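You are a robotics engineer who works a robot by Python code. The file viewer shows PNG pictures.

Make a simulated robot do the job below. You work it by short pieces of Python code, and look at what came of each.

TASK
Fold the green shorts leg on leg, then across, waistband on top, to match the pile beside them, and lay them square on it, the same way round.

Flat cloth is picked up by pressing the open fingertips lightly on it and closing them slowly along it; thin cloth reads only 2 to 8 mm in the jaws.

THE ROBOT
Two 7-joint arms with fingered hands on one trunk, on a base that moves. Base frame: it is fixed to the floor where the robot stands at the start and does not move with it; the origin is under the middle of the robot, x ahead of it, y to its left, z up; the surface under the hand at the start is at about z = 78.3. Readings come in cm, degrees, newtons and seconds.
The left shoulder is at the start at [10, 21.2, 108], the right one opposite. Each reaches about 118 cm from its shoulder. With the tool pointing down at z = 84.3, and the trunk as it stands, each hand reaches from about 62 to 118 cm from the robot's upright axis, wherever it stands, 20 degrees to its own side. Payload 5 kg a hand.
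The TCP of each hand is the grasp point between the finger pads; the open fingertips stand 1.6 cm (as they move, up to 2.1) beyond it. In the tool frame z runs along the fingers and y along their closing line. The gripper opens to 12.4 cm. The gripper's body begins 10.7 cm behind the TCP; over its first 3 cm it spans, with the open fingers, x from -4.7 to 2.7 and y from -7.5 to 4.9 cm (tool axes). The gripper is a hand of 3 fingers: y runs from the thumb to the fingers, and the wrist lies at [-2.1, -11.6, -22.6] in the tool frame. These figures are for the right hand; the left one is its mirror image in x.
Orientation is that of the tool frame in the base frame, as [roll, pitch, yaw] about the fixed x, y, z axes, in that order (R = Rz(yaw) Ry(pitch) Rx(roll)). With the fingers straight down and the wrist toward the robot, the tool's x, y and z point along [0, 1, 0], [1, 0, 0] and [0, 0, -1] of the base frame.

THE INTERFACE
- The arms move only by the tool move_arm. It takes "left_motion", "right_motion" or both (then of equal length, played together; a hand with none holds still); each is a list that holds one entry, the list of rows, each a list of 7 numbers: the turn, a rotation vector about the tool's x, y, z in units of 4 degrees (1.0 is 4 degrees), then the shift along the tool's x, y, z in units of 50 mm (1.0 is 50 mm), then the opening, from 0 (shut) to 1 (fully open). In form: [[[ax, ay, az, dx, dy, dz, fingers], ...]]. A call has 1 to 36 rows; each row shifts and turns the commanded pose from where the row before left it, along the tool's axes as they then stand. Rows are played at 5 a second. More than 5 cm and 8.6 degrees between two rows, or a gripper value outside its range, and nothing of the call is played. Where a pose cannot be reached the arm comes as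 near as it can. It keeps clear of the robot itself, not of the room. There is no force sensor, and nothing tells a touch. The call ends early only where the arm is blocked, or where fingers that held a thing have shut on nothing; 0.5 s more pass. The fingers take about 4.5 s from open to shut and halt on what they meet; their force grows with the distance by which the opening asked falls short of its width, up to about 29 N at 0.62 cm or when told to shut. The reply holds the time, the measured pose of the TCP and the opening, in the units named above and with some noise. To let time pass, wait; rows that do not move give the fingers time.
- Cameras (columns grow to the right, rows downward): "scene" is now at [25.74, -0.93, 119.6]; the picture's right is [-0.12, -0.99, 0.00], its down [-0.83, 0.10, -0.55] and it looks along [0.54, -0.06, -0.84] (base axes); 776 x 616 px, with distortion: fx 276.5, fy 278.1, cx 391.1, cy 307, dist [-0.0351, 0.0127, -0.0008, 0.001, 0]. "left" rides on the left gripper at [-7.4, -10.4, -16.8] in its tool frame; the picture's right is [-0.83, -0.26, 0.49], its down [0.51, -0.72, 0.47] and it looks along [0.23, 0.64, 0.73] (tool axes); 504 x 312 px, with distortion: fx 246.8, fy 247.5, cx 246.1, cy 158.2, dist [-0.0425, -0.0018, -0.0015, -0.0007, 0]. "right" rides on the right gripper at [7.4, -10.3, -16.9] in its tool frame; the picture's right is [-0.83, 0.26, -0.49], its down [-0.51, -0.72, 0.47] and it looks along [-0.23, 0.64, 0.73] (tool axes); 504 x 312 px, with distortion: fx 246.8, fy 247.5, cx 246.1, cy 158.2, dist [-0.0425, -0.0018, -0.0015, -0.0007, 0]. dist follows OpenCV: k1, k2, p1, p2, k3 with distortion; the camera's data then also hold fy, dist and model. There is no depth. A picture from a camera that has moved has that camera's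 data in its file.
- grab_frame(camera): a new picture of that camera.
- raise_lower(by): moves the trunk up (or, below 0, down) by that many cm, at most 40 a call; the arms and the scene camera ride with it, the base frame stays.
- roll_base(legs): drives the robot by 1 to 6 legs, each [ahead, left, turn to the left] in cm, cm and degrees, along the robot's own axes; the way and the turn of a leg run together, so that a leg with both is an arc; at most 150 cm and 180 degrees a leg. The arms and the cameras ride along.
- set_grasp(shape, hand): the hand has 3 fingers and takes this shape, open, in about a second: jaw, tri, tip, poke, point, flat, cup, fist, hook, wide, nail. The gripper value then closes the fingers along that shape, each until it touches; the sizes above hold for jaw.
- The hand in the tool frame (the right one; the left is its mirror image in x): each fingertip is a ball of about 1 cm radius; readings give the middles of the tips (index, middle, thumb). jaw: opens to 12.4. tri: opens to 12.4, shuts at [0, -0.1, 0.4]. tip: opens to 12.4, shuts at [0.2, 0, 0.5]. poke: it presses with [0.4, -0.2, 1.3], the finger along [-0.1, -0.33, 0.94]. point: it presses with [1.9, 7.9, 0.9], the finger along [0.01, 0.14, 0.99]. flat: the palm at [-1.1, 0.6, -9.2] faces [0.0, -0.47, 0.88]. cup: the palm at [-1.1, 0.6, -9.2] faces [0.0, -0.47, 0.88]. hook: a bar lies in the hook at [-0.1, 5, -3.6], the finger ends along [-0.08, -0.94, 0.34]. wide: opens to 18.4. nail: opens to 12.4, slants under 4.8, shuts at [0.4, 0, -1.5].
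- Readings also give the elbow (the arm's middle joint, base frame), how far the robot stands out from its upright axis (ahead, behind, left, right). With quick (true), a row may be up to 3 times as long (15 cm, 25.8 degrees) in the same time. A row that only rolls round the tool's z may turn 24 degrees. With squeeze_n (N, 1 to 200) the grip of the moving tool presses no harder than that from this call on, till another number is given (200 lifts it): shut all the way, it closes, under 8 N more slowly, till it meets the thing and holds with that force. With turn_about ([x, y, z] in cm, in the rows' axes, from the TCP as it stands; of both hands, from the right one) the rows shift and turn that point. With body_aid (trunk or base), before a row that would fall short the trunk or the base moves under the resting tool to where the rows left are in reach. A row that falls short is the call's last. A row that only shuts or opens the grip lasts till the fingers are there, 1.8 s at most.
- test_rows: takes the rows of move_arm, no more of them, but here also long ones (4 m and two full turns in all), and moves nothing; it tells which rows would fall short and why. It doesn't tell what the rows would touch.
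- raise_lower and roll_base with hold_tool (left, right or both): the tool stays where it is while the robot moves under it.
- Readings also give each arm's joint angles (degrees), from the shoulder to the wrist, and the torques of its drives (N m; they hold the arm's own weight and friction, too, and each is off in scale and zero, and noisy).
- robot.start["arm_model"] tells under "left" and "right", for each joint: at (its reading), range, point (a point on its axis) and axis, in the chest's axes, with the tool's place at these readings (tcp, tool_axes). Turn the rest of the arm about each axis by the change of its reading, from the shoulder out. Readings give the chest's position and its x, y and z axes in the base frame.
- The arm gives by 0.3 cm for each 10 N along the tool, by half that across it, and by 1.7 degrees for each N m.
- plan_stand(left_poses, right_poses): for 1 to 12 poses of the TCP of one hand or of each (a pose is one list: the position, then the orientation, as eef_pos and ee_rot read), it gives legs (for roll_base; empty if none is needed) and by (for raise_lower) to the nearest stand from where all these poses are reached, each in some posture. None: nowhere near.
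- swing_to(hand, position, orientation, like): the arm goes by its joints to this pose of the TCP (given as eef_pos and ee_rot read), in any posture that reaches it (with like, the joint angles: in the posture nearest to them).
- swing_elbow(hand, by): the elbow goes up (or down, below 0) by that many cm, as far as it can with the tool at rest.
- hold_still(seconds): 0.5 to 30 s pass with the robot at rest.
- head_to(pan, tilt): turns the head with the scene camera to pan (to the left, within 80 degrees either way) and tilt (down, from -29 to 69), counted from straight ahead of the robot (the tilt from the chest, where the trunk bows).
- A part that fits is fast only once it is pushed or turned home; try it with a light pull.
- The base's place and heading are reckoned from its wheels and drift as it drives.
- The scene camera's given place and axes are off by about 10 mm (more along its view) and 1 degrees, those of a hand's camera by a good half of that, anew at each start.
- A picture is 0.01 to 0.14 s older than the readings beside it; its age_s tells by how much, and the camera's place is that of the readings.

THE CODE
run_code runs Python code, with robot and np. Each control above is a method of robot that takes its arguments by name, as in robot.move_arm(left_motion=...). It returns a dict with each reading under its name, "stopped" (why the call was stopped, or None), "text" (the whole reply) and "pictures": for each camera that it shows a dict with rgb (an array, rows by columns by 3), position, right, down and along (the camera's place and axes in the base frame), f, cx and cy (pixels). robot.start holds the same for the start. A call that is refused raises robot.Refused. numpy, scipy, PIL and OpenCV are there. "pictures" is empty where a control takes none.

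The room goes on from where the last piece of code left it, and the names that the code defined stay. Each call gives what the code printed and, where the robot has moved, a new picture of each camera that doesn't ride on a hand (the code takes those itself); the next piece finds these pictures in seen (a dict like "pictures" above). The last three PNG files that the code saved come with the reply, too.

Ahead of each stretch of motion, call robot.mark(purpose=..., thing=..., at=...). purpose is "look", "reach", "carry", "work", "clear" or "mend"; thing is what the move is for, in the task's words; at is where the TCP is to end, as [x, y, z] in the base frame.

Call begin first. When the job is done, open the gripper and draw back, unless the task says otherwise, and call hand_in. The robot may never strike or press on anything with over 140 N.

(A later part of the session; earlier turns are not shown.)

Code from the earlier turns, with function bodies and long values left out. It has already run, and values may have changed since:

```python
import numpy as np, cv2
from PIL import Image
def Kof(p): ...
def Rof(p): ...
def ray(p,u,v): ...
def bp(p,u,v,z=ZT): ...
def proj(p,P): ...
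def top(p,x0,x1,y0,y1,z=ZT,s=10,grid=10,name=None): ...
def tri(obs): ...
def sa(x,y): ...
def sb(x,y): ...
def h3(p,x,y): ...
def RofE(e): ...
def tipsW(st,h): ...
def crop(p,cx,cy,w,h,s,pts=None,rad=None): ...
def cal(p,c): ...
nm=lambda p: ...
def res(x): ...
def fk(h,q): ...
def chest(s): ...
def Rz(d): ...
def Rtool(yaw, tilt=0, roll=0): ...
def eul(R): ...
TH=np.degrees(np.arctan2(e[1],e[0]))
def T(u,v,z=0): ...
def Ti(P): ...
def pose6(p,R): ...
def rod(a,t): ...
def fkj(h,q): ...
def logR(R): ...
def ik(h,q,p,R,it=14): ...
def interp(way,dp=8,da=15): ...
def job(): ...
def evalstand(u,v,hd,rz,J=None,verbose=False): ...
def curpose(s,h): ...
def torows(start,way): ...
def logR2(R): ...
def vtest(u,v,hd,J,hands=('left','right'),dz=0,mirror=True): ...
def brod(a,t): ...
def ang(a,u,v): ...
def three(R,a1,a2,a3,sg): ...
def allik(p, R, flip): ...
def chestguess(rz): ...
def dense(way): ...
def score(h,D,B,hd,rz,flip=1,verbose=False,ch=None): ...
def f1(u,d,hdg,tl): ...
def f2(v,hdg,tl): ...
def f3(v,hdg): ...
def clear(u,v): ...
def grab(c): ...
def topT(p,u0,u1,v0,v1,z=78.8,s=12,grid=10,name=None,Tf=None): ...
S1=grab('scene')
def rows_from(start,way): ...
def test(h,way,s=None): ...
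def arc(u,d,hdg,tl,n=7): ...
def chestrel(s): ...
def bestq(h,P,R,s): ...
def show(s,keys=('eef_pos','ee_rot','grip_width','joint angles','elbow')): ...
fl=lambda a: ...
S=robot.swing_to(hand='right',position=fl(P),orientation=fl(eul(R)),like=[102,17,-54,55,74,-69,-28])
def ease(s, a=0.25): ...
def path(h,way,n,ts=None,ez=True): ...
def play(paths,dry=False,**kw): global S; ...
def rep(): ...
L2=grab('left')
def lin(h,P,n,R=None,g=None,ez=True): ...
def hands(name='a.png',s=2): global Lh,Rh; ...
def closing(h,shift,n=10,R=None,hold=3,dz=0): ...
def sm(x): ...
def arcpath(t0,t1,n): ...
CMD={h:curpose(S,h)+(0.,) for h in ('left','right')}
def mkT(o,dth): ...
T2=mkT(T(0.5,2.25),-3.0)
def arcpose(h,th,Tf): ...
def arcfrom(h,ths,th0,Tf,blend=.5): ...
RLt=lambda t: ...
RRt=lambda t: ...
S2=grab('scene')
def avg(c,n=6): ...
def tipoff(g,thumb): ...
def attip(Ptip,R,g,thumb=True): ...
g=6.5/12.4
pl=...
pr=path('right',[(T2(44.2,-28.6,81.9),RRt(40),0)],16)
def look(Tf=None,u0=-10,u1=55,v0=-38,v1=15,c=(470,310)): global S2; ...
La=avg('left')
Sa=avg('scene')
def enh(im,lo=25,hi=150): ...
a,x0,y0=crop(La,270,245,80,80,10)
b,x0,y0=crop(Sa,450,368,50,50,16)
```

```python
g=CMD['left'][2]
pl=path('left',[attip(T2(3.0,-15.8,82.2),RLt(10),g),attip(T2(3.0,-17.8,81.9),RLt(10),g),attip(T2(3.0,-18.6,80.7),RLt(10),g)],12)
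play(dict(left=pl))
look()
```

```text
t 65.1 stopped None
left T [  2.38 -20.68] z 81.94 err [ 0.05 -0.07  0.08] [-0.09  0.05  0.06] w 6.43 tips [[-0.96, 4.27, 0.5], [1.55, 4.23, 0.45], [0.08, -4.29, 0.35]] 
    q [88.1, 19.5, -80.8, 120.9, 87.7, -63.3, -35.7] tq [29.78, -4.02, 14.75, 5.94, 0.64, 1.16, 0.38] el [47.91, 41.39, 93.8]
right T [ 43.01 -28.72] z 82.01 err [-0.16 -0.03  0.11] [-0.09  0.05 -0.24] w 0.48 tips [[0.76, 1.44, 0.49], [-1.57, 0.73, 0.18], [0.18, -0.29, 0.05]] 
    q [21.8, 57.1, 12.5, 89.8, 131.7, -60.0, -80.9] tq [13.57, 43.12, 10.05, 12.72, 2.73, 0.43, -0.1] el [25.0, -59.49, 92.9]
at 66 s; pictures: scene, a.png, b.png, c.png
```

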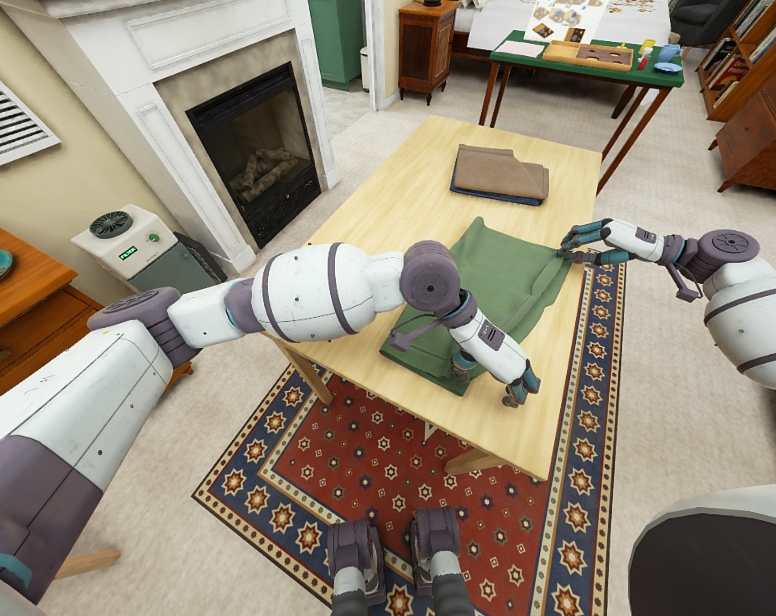

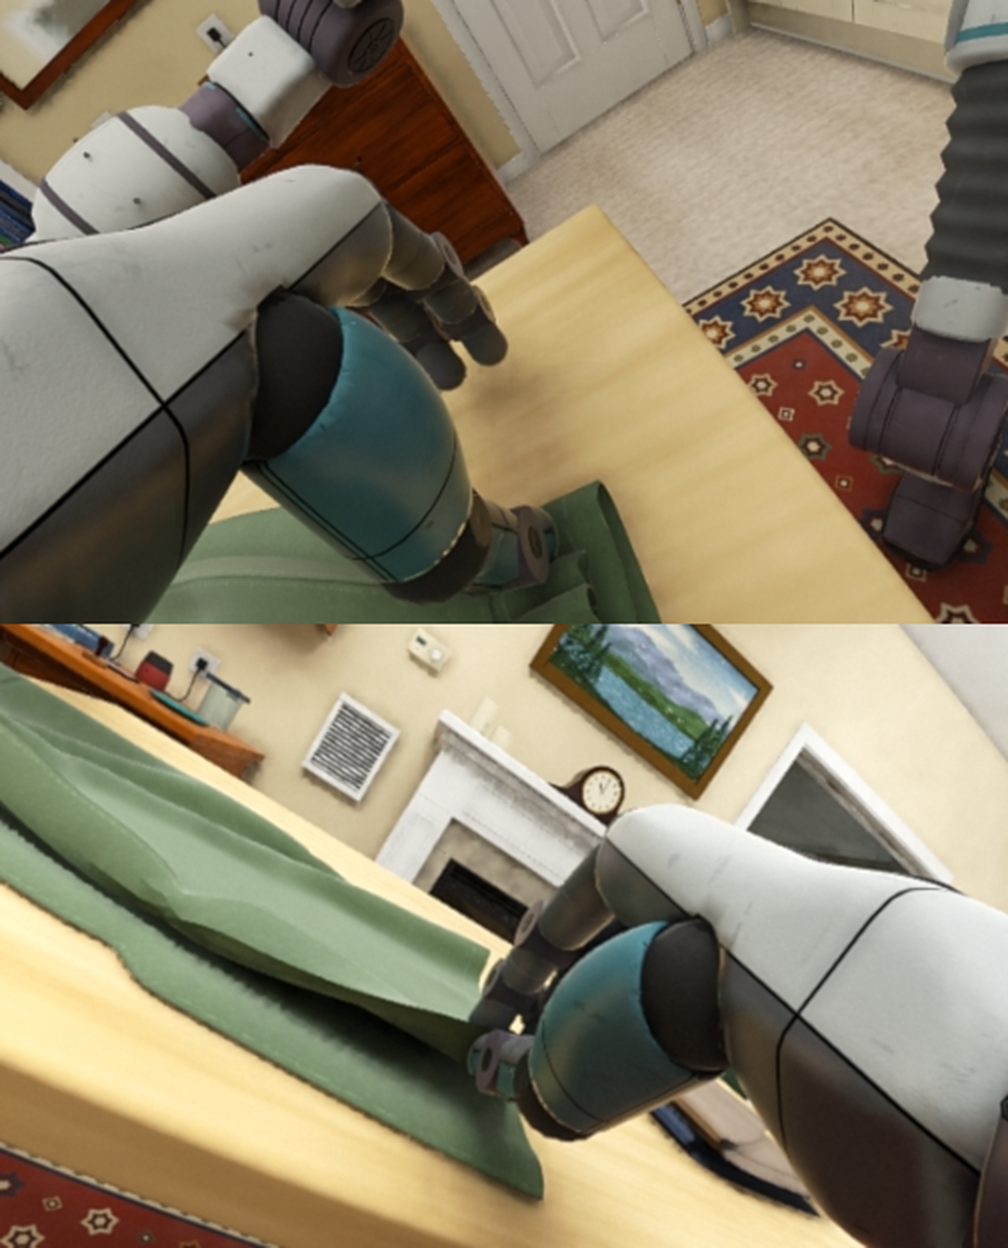

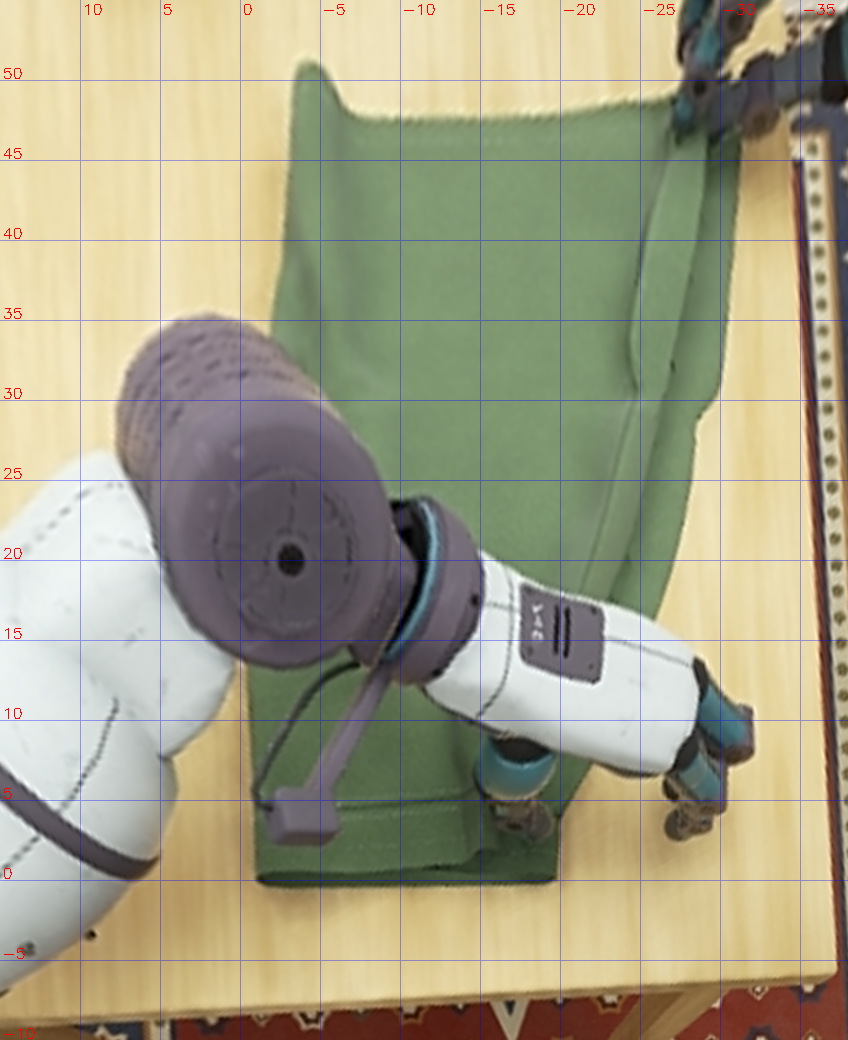

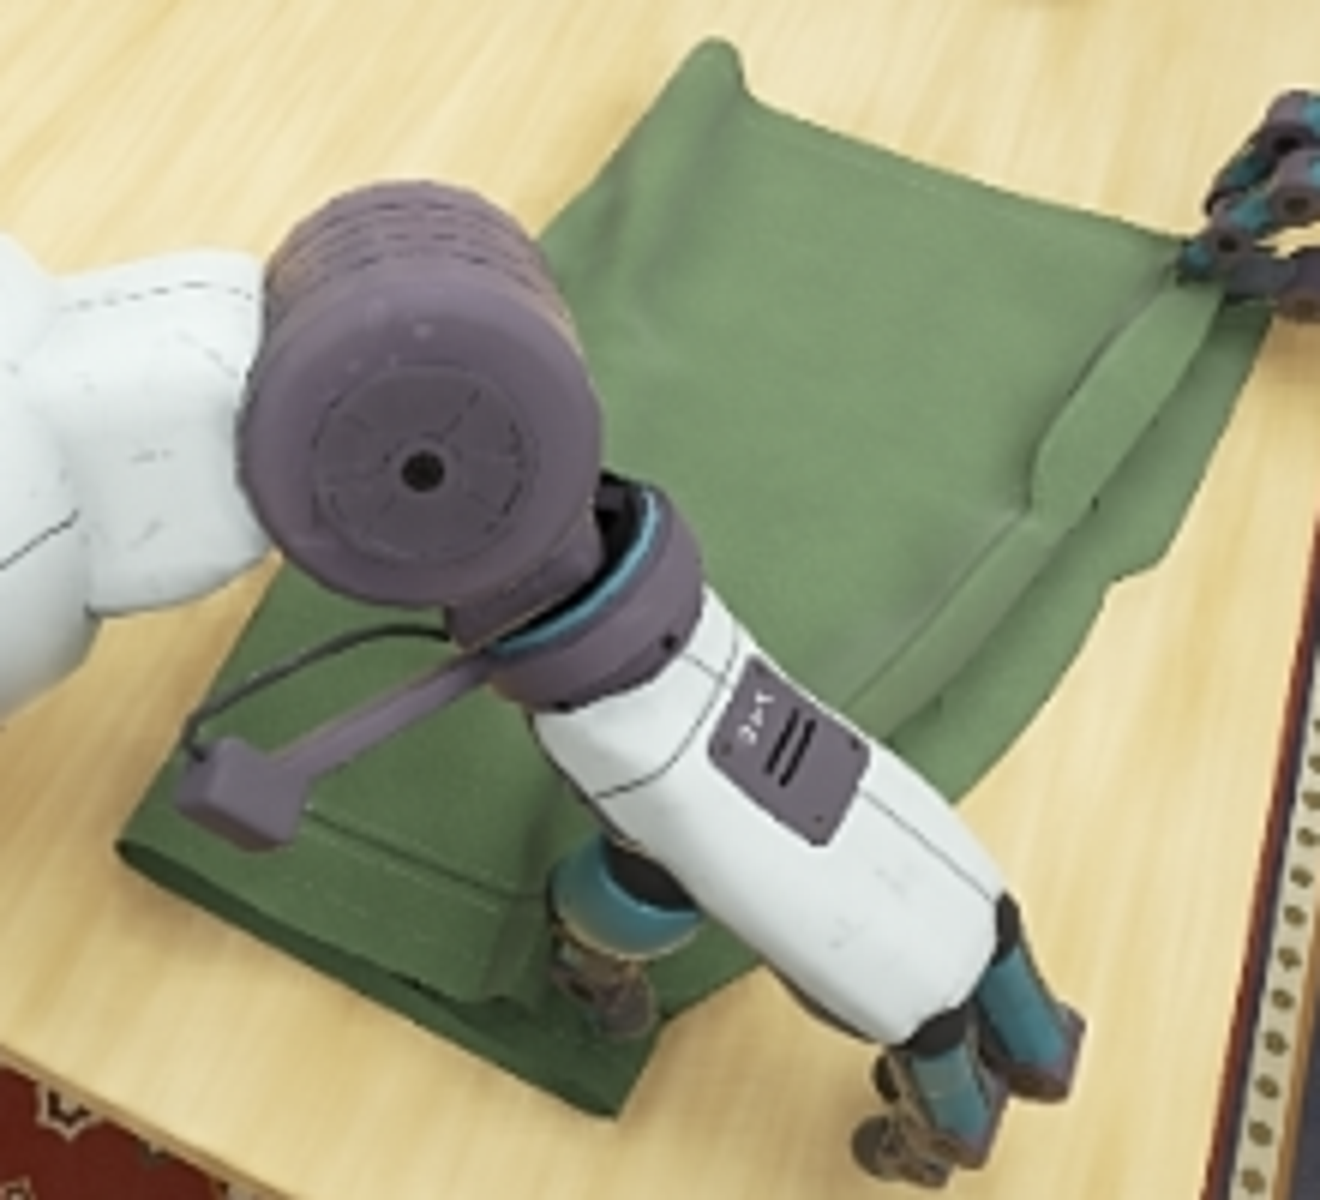

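```python
g=CMD['left'][2];gr=5/12.4
robot.mark(purpose='mend',thing='green shorts, turned-up outer edge of the top leg',at=fl(attip(T2(11,-14.5,82.5),RLt(12),g)[0]))
pl=path('left',[attip(T2(3.5,-18.3,83.3),RLt(10),g),attip(T2(7,-15.5,84.2),RLt(11),g),attip(T2(12,-14.5,82.8),RLt(12),g)],14)
pr=path('right',[(T2(44.2,-29.2,82.6),RRt(33),2.5/12.4),(T2(44.0,-29.5,84),RRt(18),gr),(T2(43,-28.5,86),RRt(0),gr)],14)
play(dict(left=pl,right=pr),dry=True)
play(dict(left=pl,right=pr))
look()
```

```text
left 14 max step cm 1.61 deg 0.29
right 14 max step cm 0.70 deg 5.14
every row is in reach
t 68.8 stopped None
left T [ 11.54 -16.96] z 84.14 err [ 0.03 -0.01  0.04] [ 0.09 -0.05  0.16] w 6.43 tips [[-0.96, 4.27, 0.5], [1.55, 4.23, 0.45], [0.08, -4.29, 0.35]] 
    q [90.8, 16.6, -75.6, 108.1, 97.5, -66.9, -46.3] tq [35.96, -5.01, 16.7, 5.71, 0.94, 1.0, 0.43] el [50.0, 39.5, 95.6]
right T [ 41.85 -28.56] z 86.11 err [-0.13 -0.04  0.11] [-0.05 -0.09 -0.14] w 4.73 tips [[0.89, 3.54, 0.44], [-1.67, 3.47, 0.48], [-0.01, -3.53, 0.36]] 
    q [43.7, 78.4, -14.7, 102.0, 102.8, -61.9, -43.3] tq [16.48, 42.19, 11.5, 4.81, 1.63, 1.21, -0.02] el [32.2, -64.39, 108.91]
at 69 s; pictures: scene, a.png, b.png, c.png
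```

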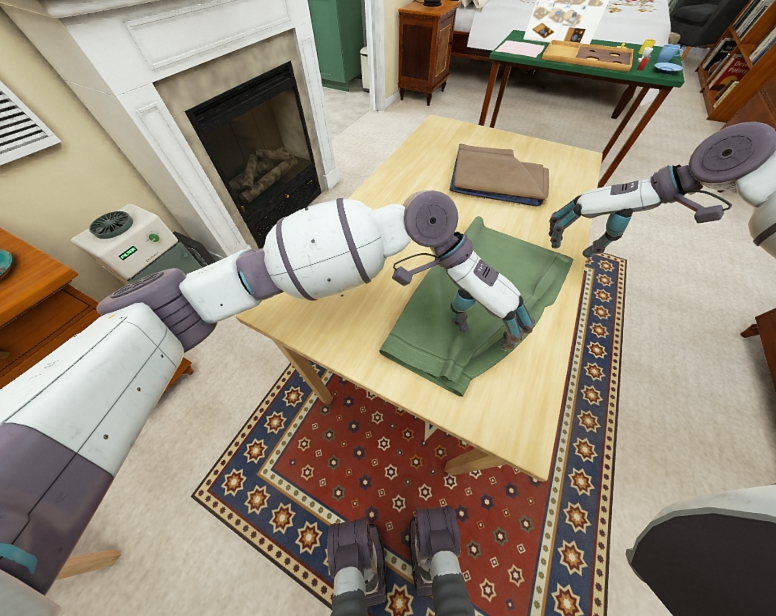

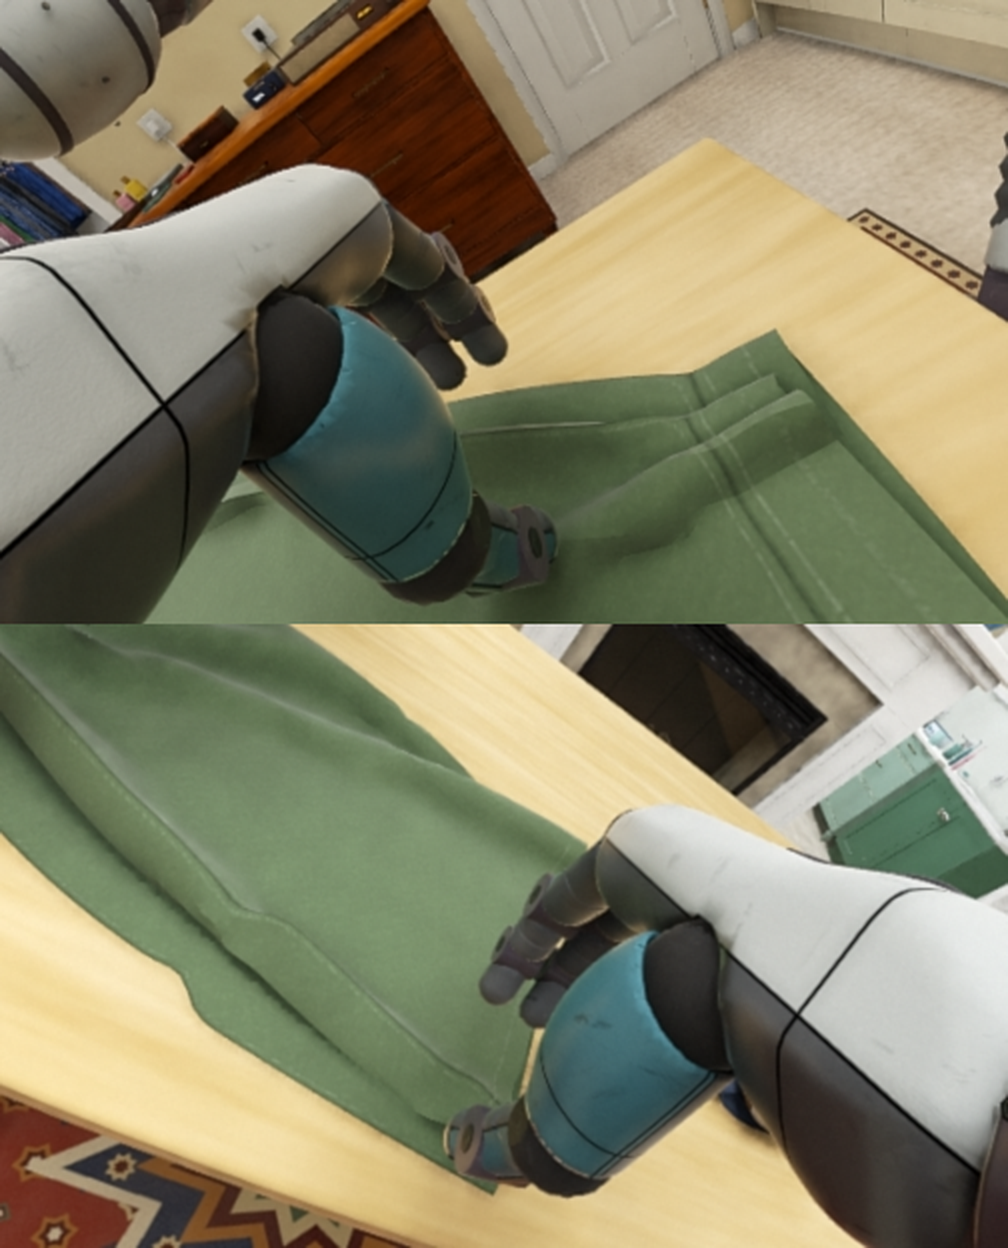

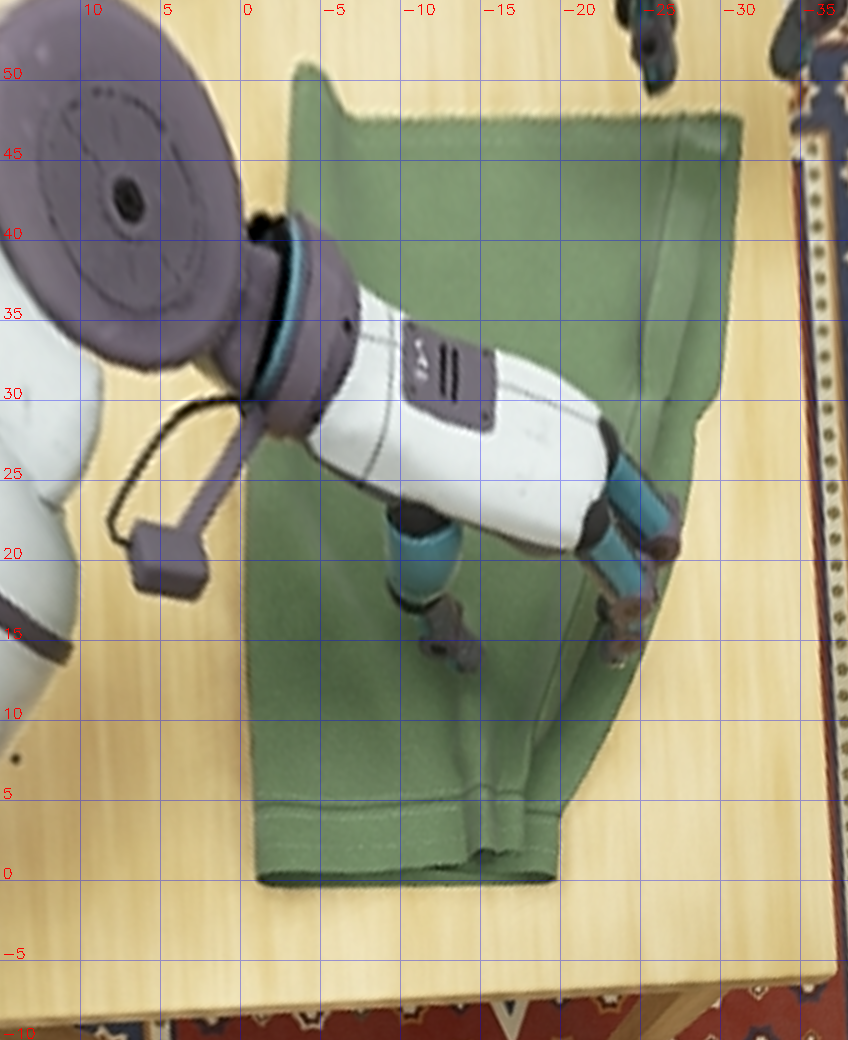

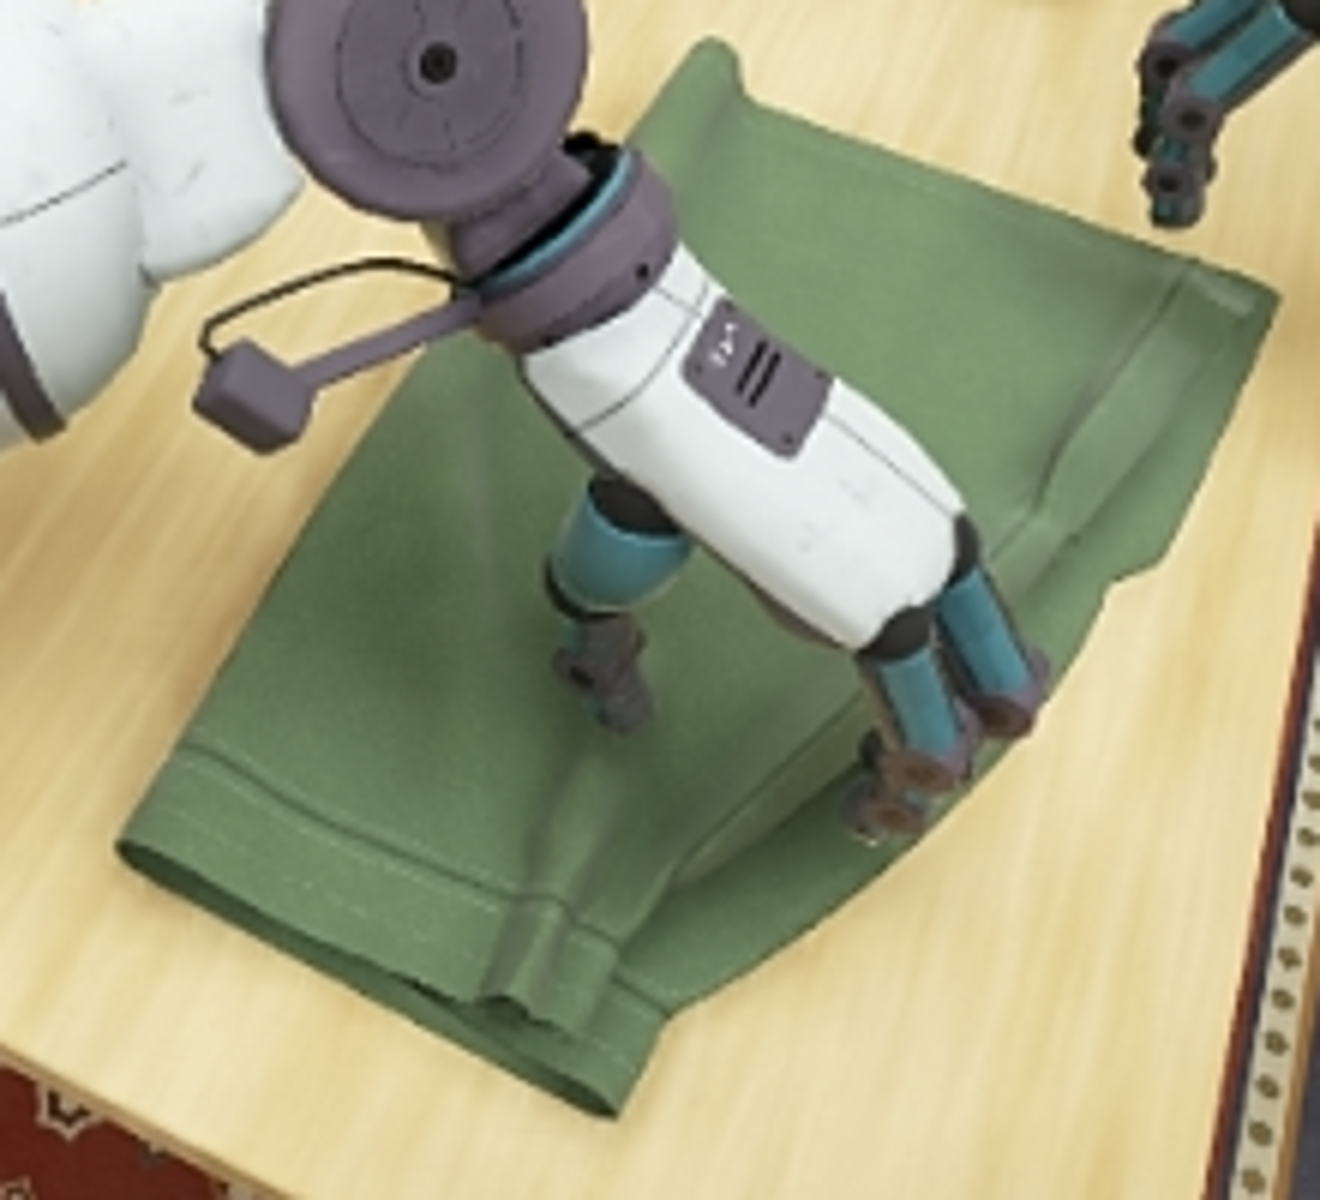

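```python
La=avg('left');Ra=avg('right')
a=topT(La,-3,52,-36,0,z=79.8,s=15,grid=5,Tf=T2);b=topT(Ra,-3,52,-36,0,z=79.5,s=15,grid=5,Tf=T2);c=topT(S2,-3,52,-36,0,z=79.6,s=15,grid=5,Tf=T2);Image.fromarray(enh(np.hstack([a,b,c]),20,190)).save('a.png')
```

```text
at 69 s; pictures: a.png
```

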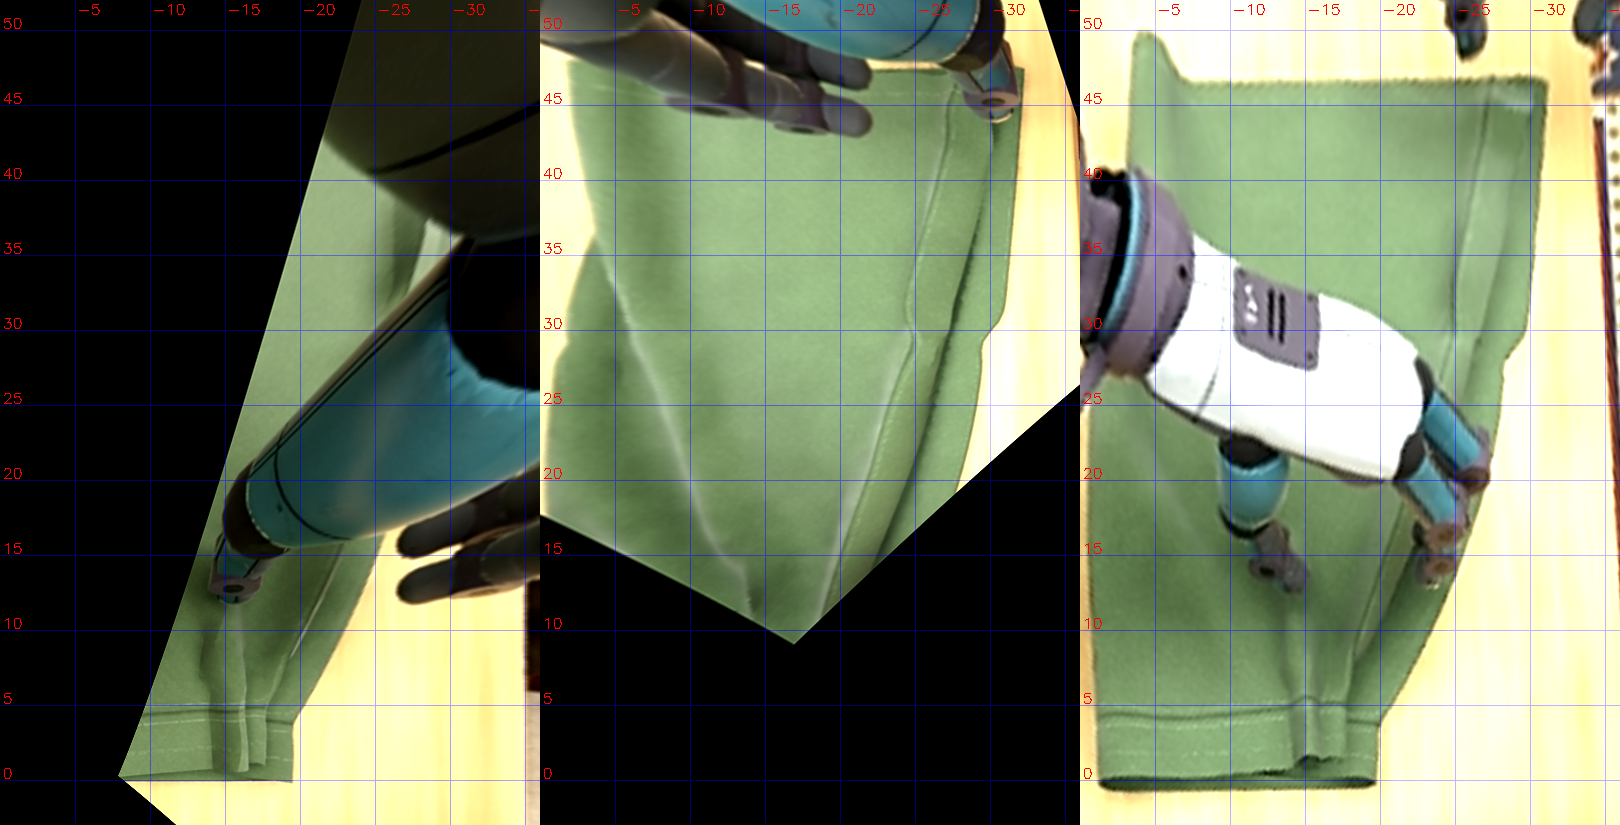

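```python
g=CMD['left'][2]
RLs=RLt(12);RRs=RRt(-12)
robot.mark(purpose='mend',thing='green shorts, smooth the top leg out to its edge',at=fl(attip(T2(17,-24.4,80.9),RLs,g)[0]))
pl=path('left',[attip(T2(16.5,-18.8,82.6),RLs,g),attip(T2(17,-19.4,80.85),RLs,g)],9,ts=[0,.65,1])
pr=path('right',[attip(T2(38,-24,82.4),RRs,gr,False),attip(T2(37.7,-24.3,80.15),RRs,gr,False)],9,ts=[0,.65,1])
play(dict(left=pl,right=pr),dry=True)
play(dict(left=pl,right=pr))
hands()
```

```text
left 9 max step cm 1.72 deg 0.00
right 9 max step cm 1.57 deg 2.74
every row is in reach
t 71.1 stopped None
left T [ 16.24 -22.09] z 82.17 err [0.01 0.03 0.02] [-0.   -0.    0.16] w 6.43 tips [[-0.96, 4.27, 0.5], [1.55, 4.23, 0.45], [0.08, -4.29, 0.35]] 
    q [90.8, 8.6, -77.4, 99.3, 95.8, -65.7, -47.6] tq [36.0, -7.38, 17.52, 6.84, 1.01, 0.92, 0.35] el [51.9, 33.12, 94.99]
right T [ 36.55 -27.37] z 81.41 err [-0.14  0.05  0.11] [-0.18 -0.13 -0.04] w 4.73 tips [[0.89, 3.54, 0.44], [-1.67, 3.47, 0.48], [-0.01, -3.53, 0.36]] 
    q [47.8, 75.6, -22.2, 109.5, 87.4, -68.1, -30.0] tq [17.17, 38.83, 10.86, 5.13, 1.0, 1.24, -0.25] el [33.4, -63.5, 106.7]
at 71 s; pictures: scene, a.png
```

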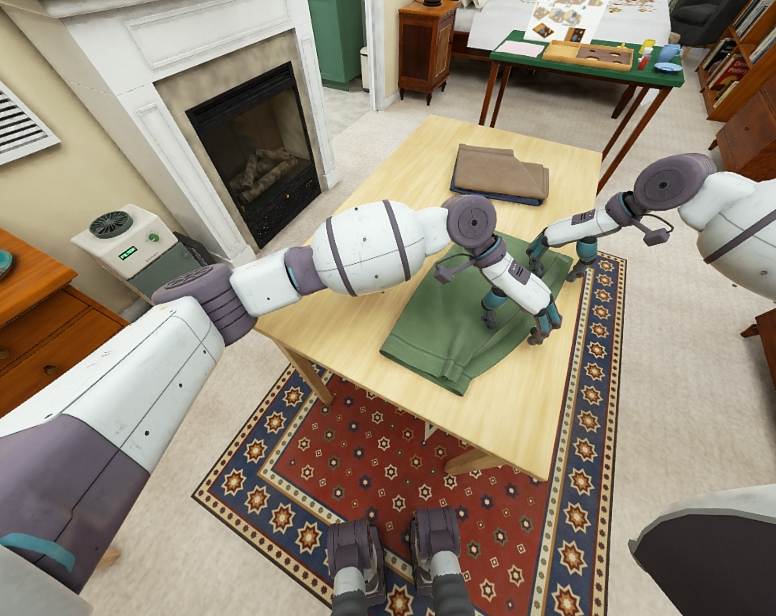

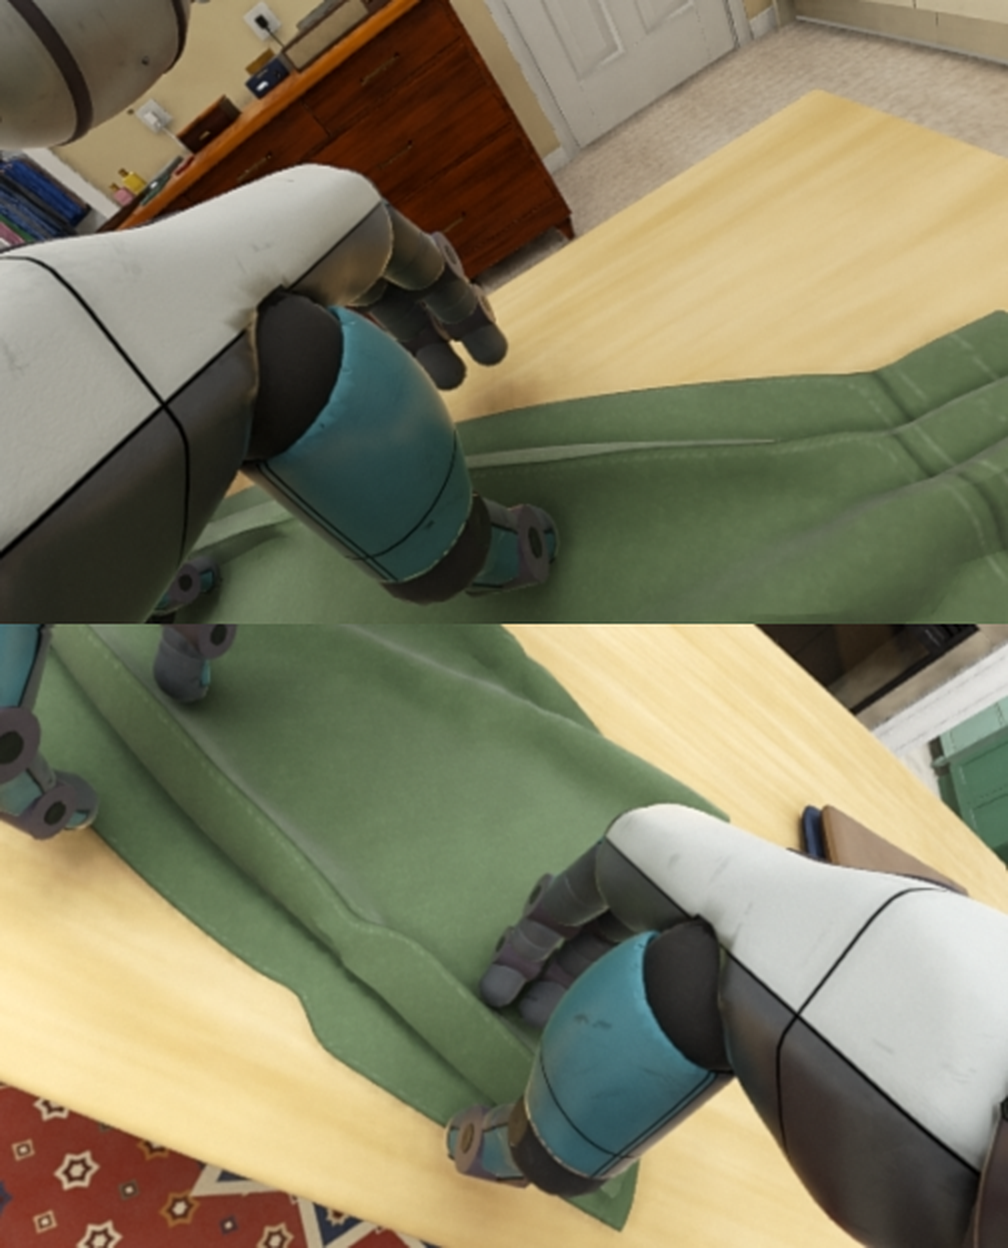

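```python
pl=path('left',[attip(T2(16.9,-20.3,80.65),RLs,g),attip(T2(16.5,-24.0,80.65),RLs,g)],11,ts=[0,.25,1])
pr=path('right',[attip(T2(37.7,-25.2,79.85),RRs,gr,False),attip(T2(37.6,-28.8,79.85),RRs,gr,False)],11,ts=[0,.25,1])
play(dict(left=pl,right=pr))
look()
```

```text
t 73.7 stopped None
left T [ 15.55 -26.66] z 82.01 err [0.05 0.01 0.06] [-0.   -0.    0.26] w 6.48 tips [[-0.96, 4.27, 0.5], [1.55, 4.23, 0.45], [-0.04, -4.43, 0.31]] 
    q [90.7, 5.1, -79.5, 99.6, 92.9, -63.5, -43.6] tq [34.54, -9.4, 16.76, 6.12, 0.9, 1.09, 0.29] el [52.41, 30.19, 94.71]
right T [ 36.24 -31.82] z 81.12 err [-0.11  0.07  0.12] [-0.14 -0.26  0.16] w 4.75 tips [[0.89, 3.54, 0.44], [-1.67, 3.47, 0.48], [-0.01, -3.53, 0.36]] 
    q [39.3, 84.4, -20.0, 110.0, 94.6, -59.7, -34.9] tq [14.41, 41.9, 10.19, 3.65, 1.03, 0.79, -0.1] el [30.89, -65.5, 113.1]
at 74 s; pictures: scene, a.png, b.png, c.png
```

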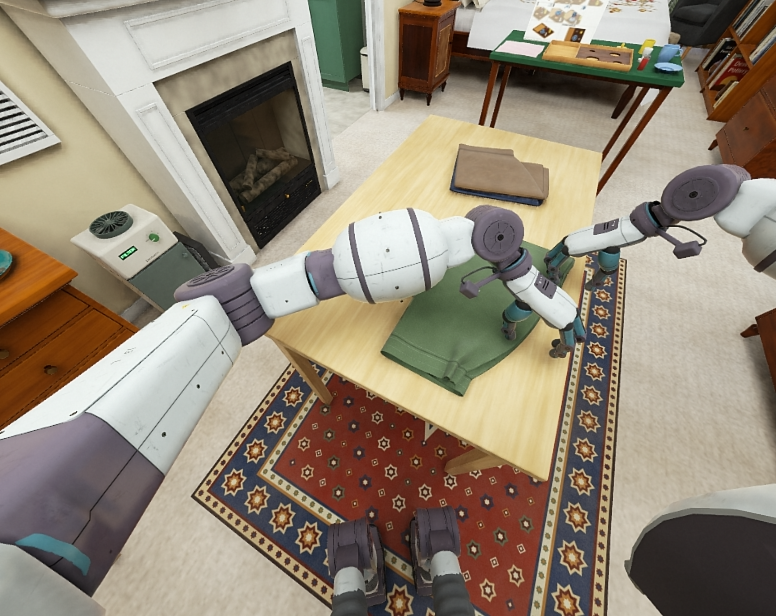

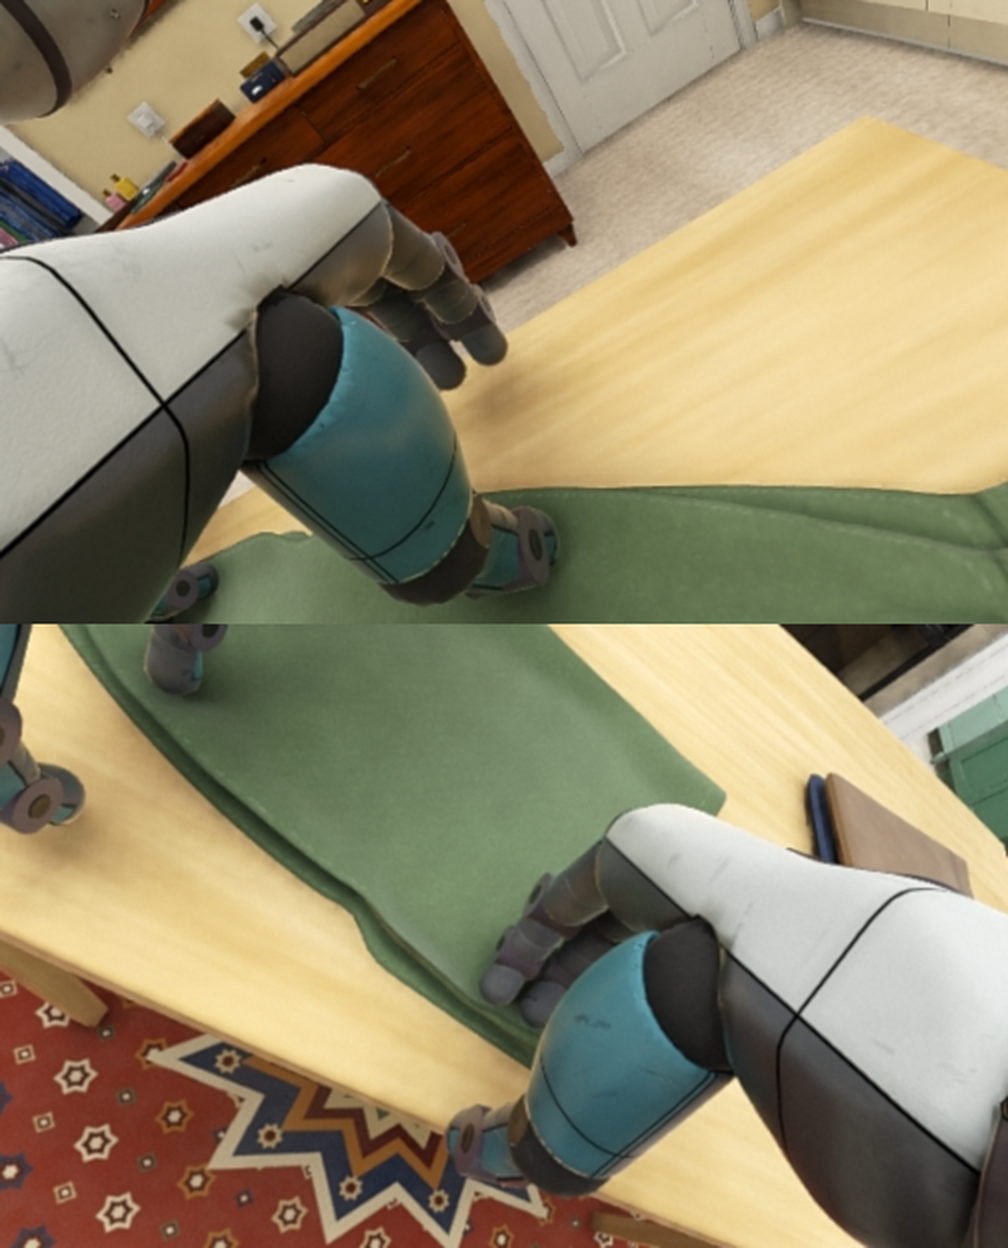

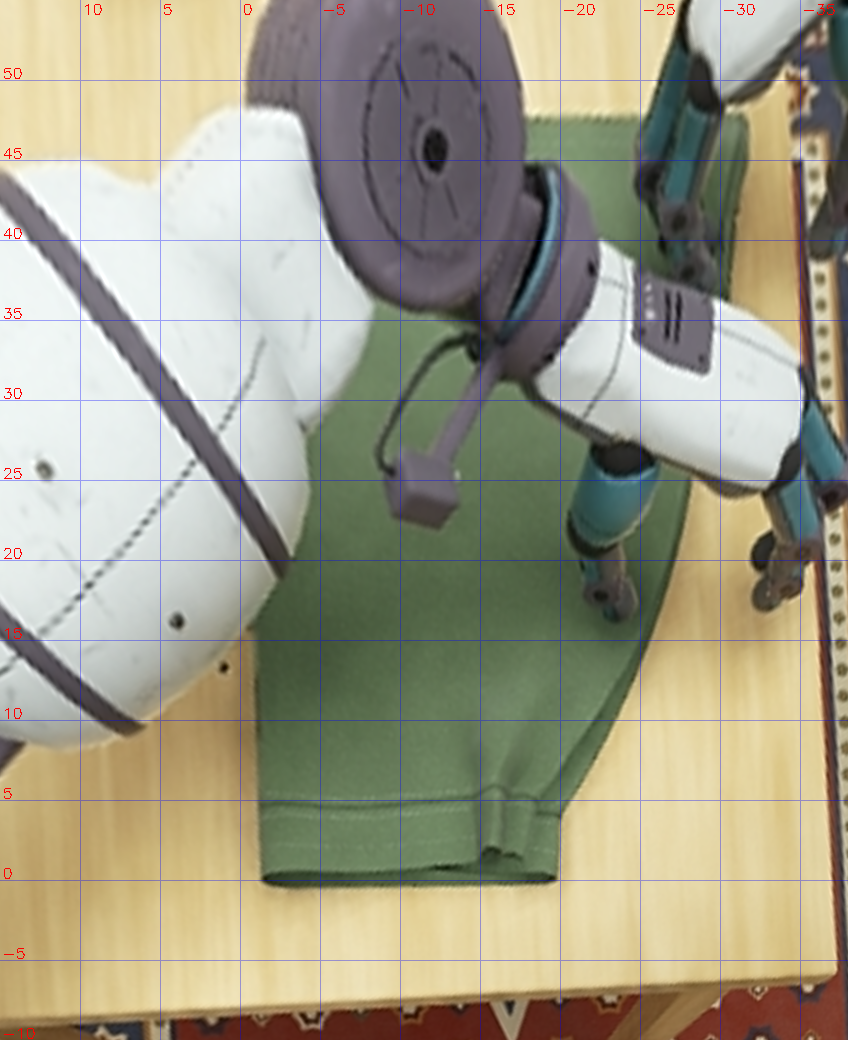

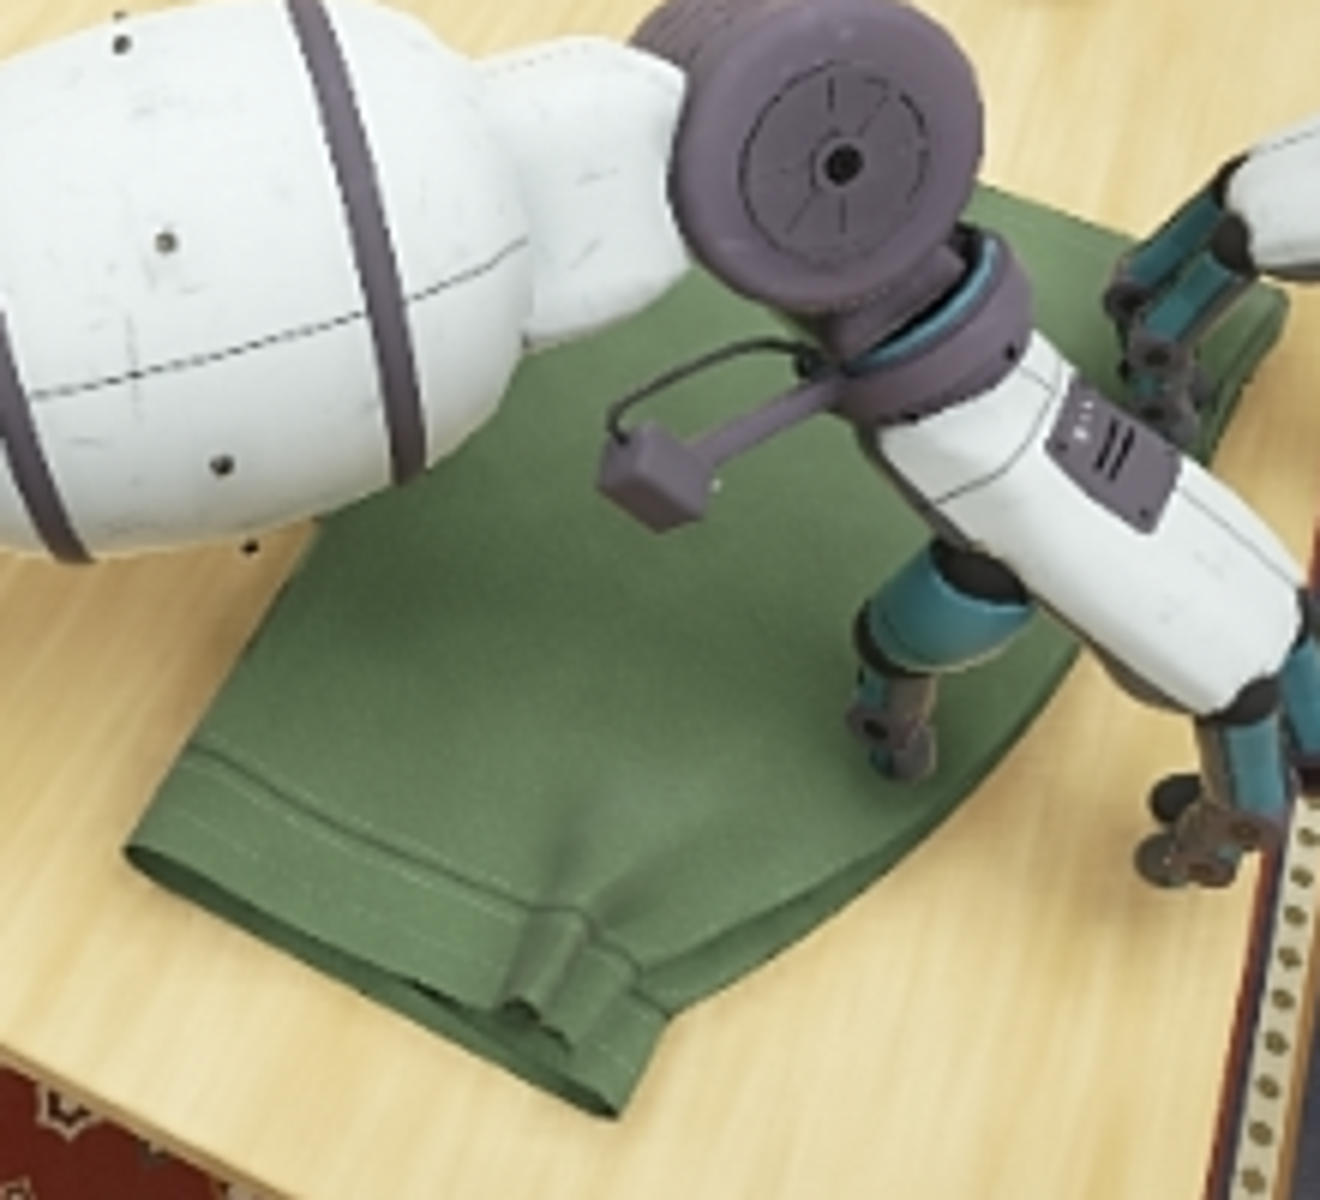

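```python
for n,uv in dict(stool1=(118,555),stool2=(47,484),cab_foot1=(190,372),cab_foot2=(127,442),rug=(193,495)).items(): print(n,Ti(bp(S2,*uv,z=0))[:2])
for z in (80,90,100): print('cab top',z,Ti(bp(S1,78,277,z=z))[:2])
print('robot',Ti(S['robot x, y, heading'])[:2],S['robot x, y, heading'][2]-TH,S['stands out'])
# floor map from the pictures so far
ims=[topT(p,-260,120,-200,200,z=0,s=2,grid=50) for p in (S1,L2,La)]
Image.fromarray(np.hstack(ims[:2])).save('a.png')
```

```text
stool1 [-85.48  67.26]
stool2 [-85.03 113.83]
cab_foot1 [-24.46 100.09]
cab_foot2 [-60.27  99.26]
rug [-60.08  57.47]
cab top 80 [-17.6   77.37]
cab top 90 [-17.97  60.17]
cab top 100 [-18.34  42.97]
robot [-38.15 -24.05] 34.960114725886946 [64.0, 28.0, 30.0, 77.0]
at 74 s; pictures: a.png
```

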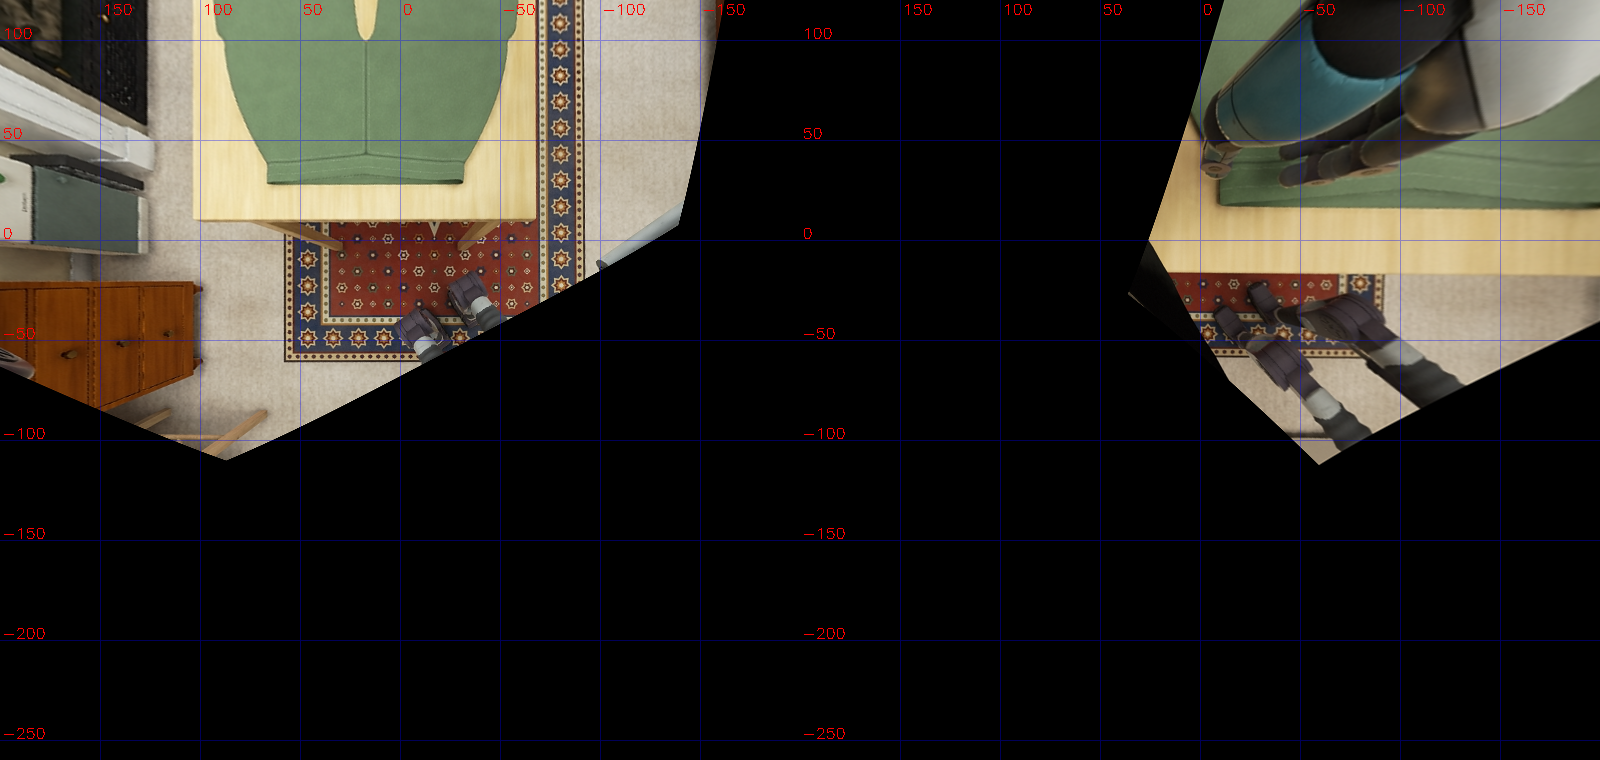

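```python
ims=[topT(p,-200,40,-220,100,z=0,s=2.5,grid=20) for p in (La,Lh)]
Image.fromarray(np.hstack(ims)).save('a.png')
Image.fromarray(La['rgb']).resize((1512,936),Image.LANCZOS).save('b.png')
Image.fromarray(L2['rgb']).resize((1512,936),Image.LANCZOS).save('c.png')
```

```text
at 74 s; pictures: a.png, b.png, c.png
```

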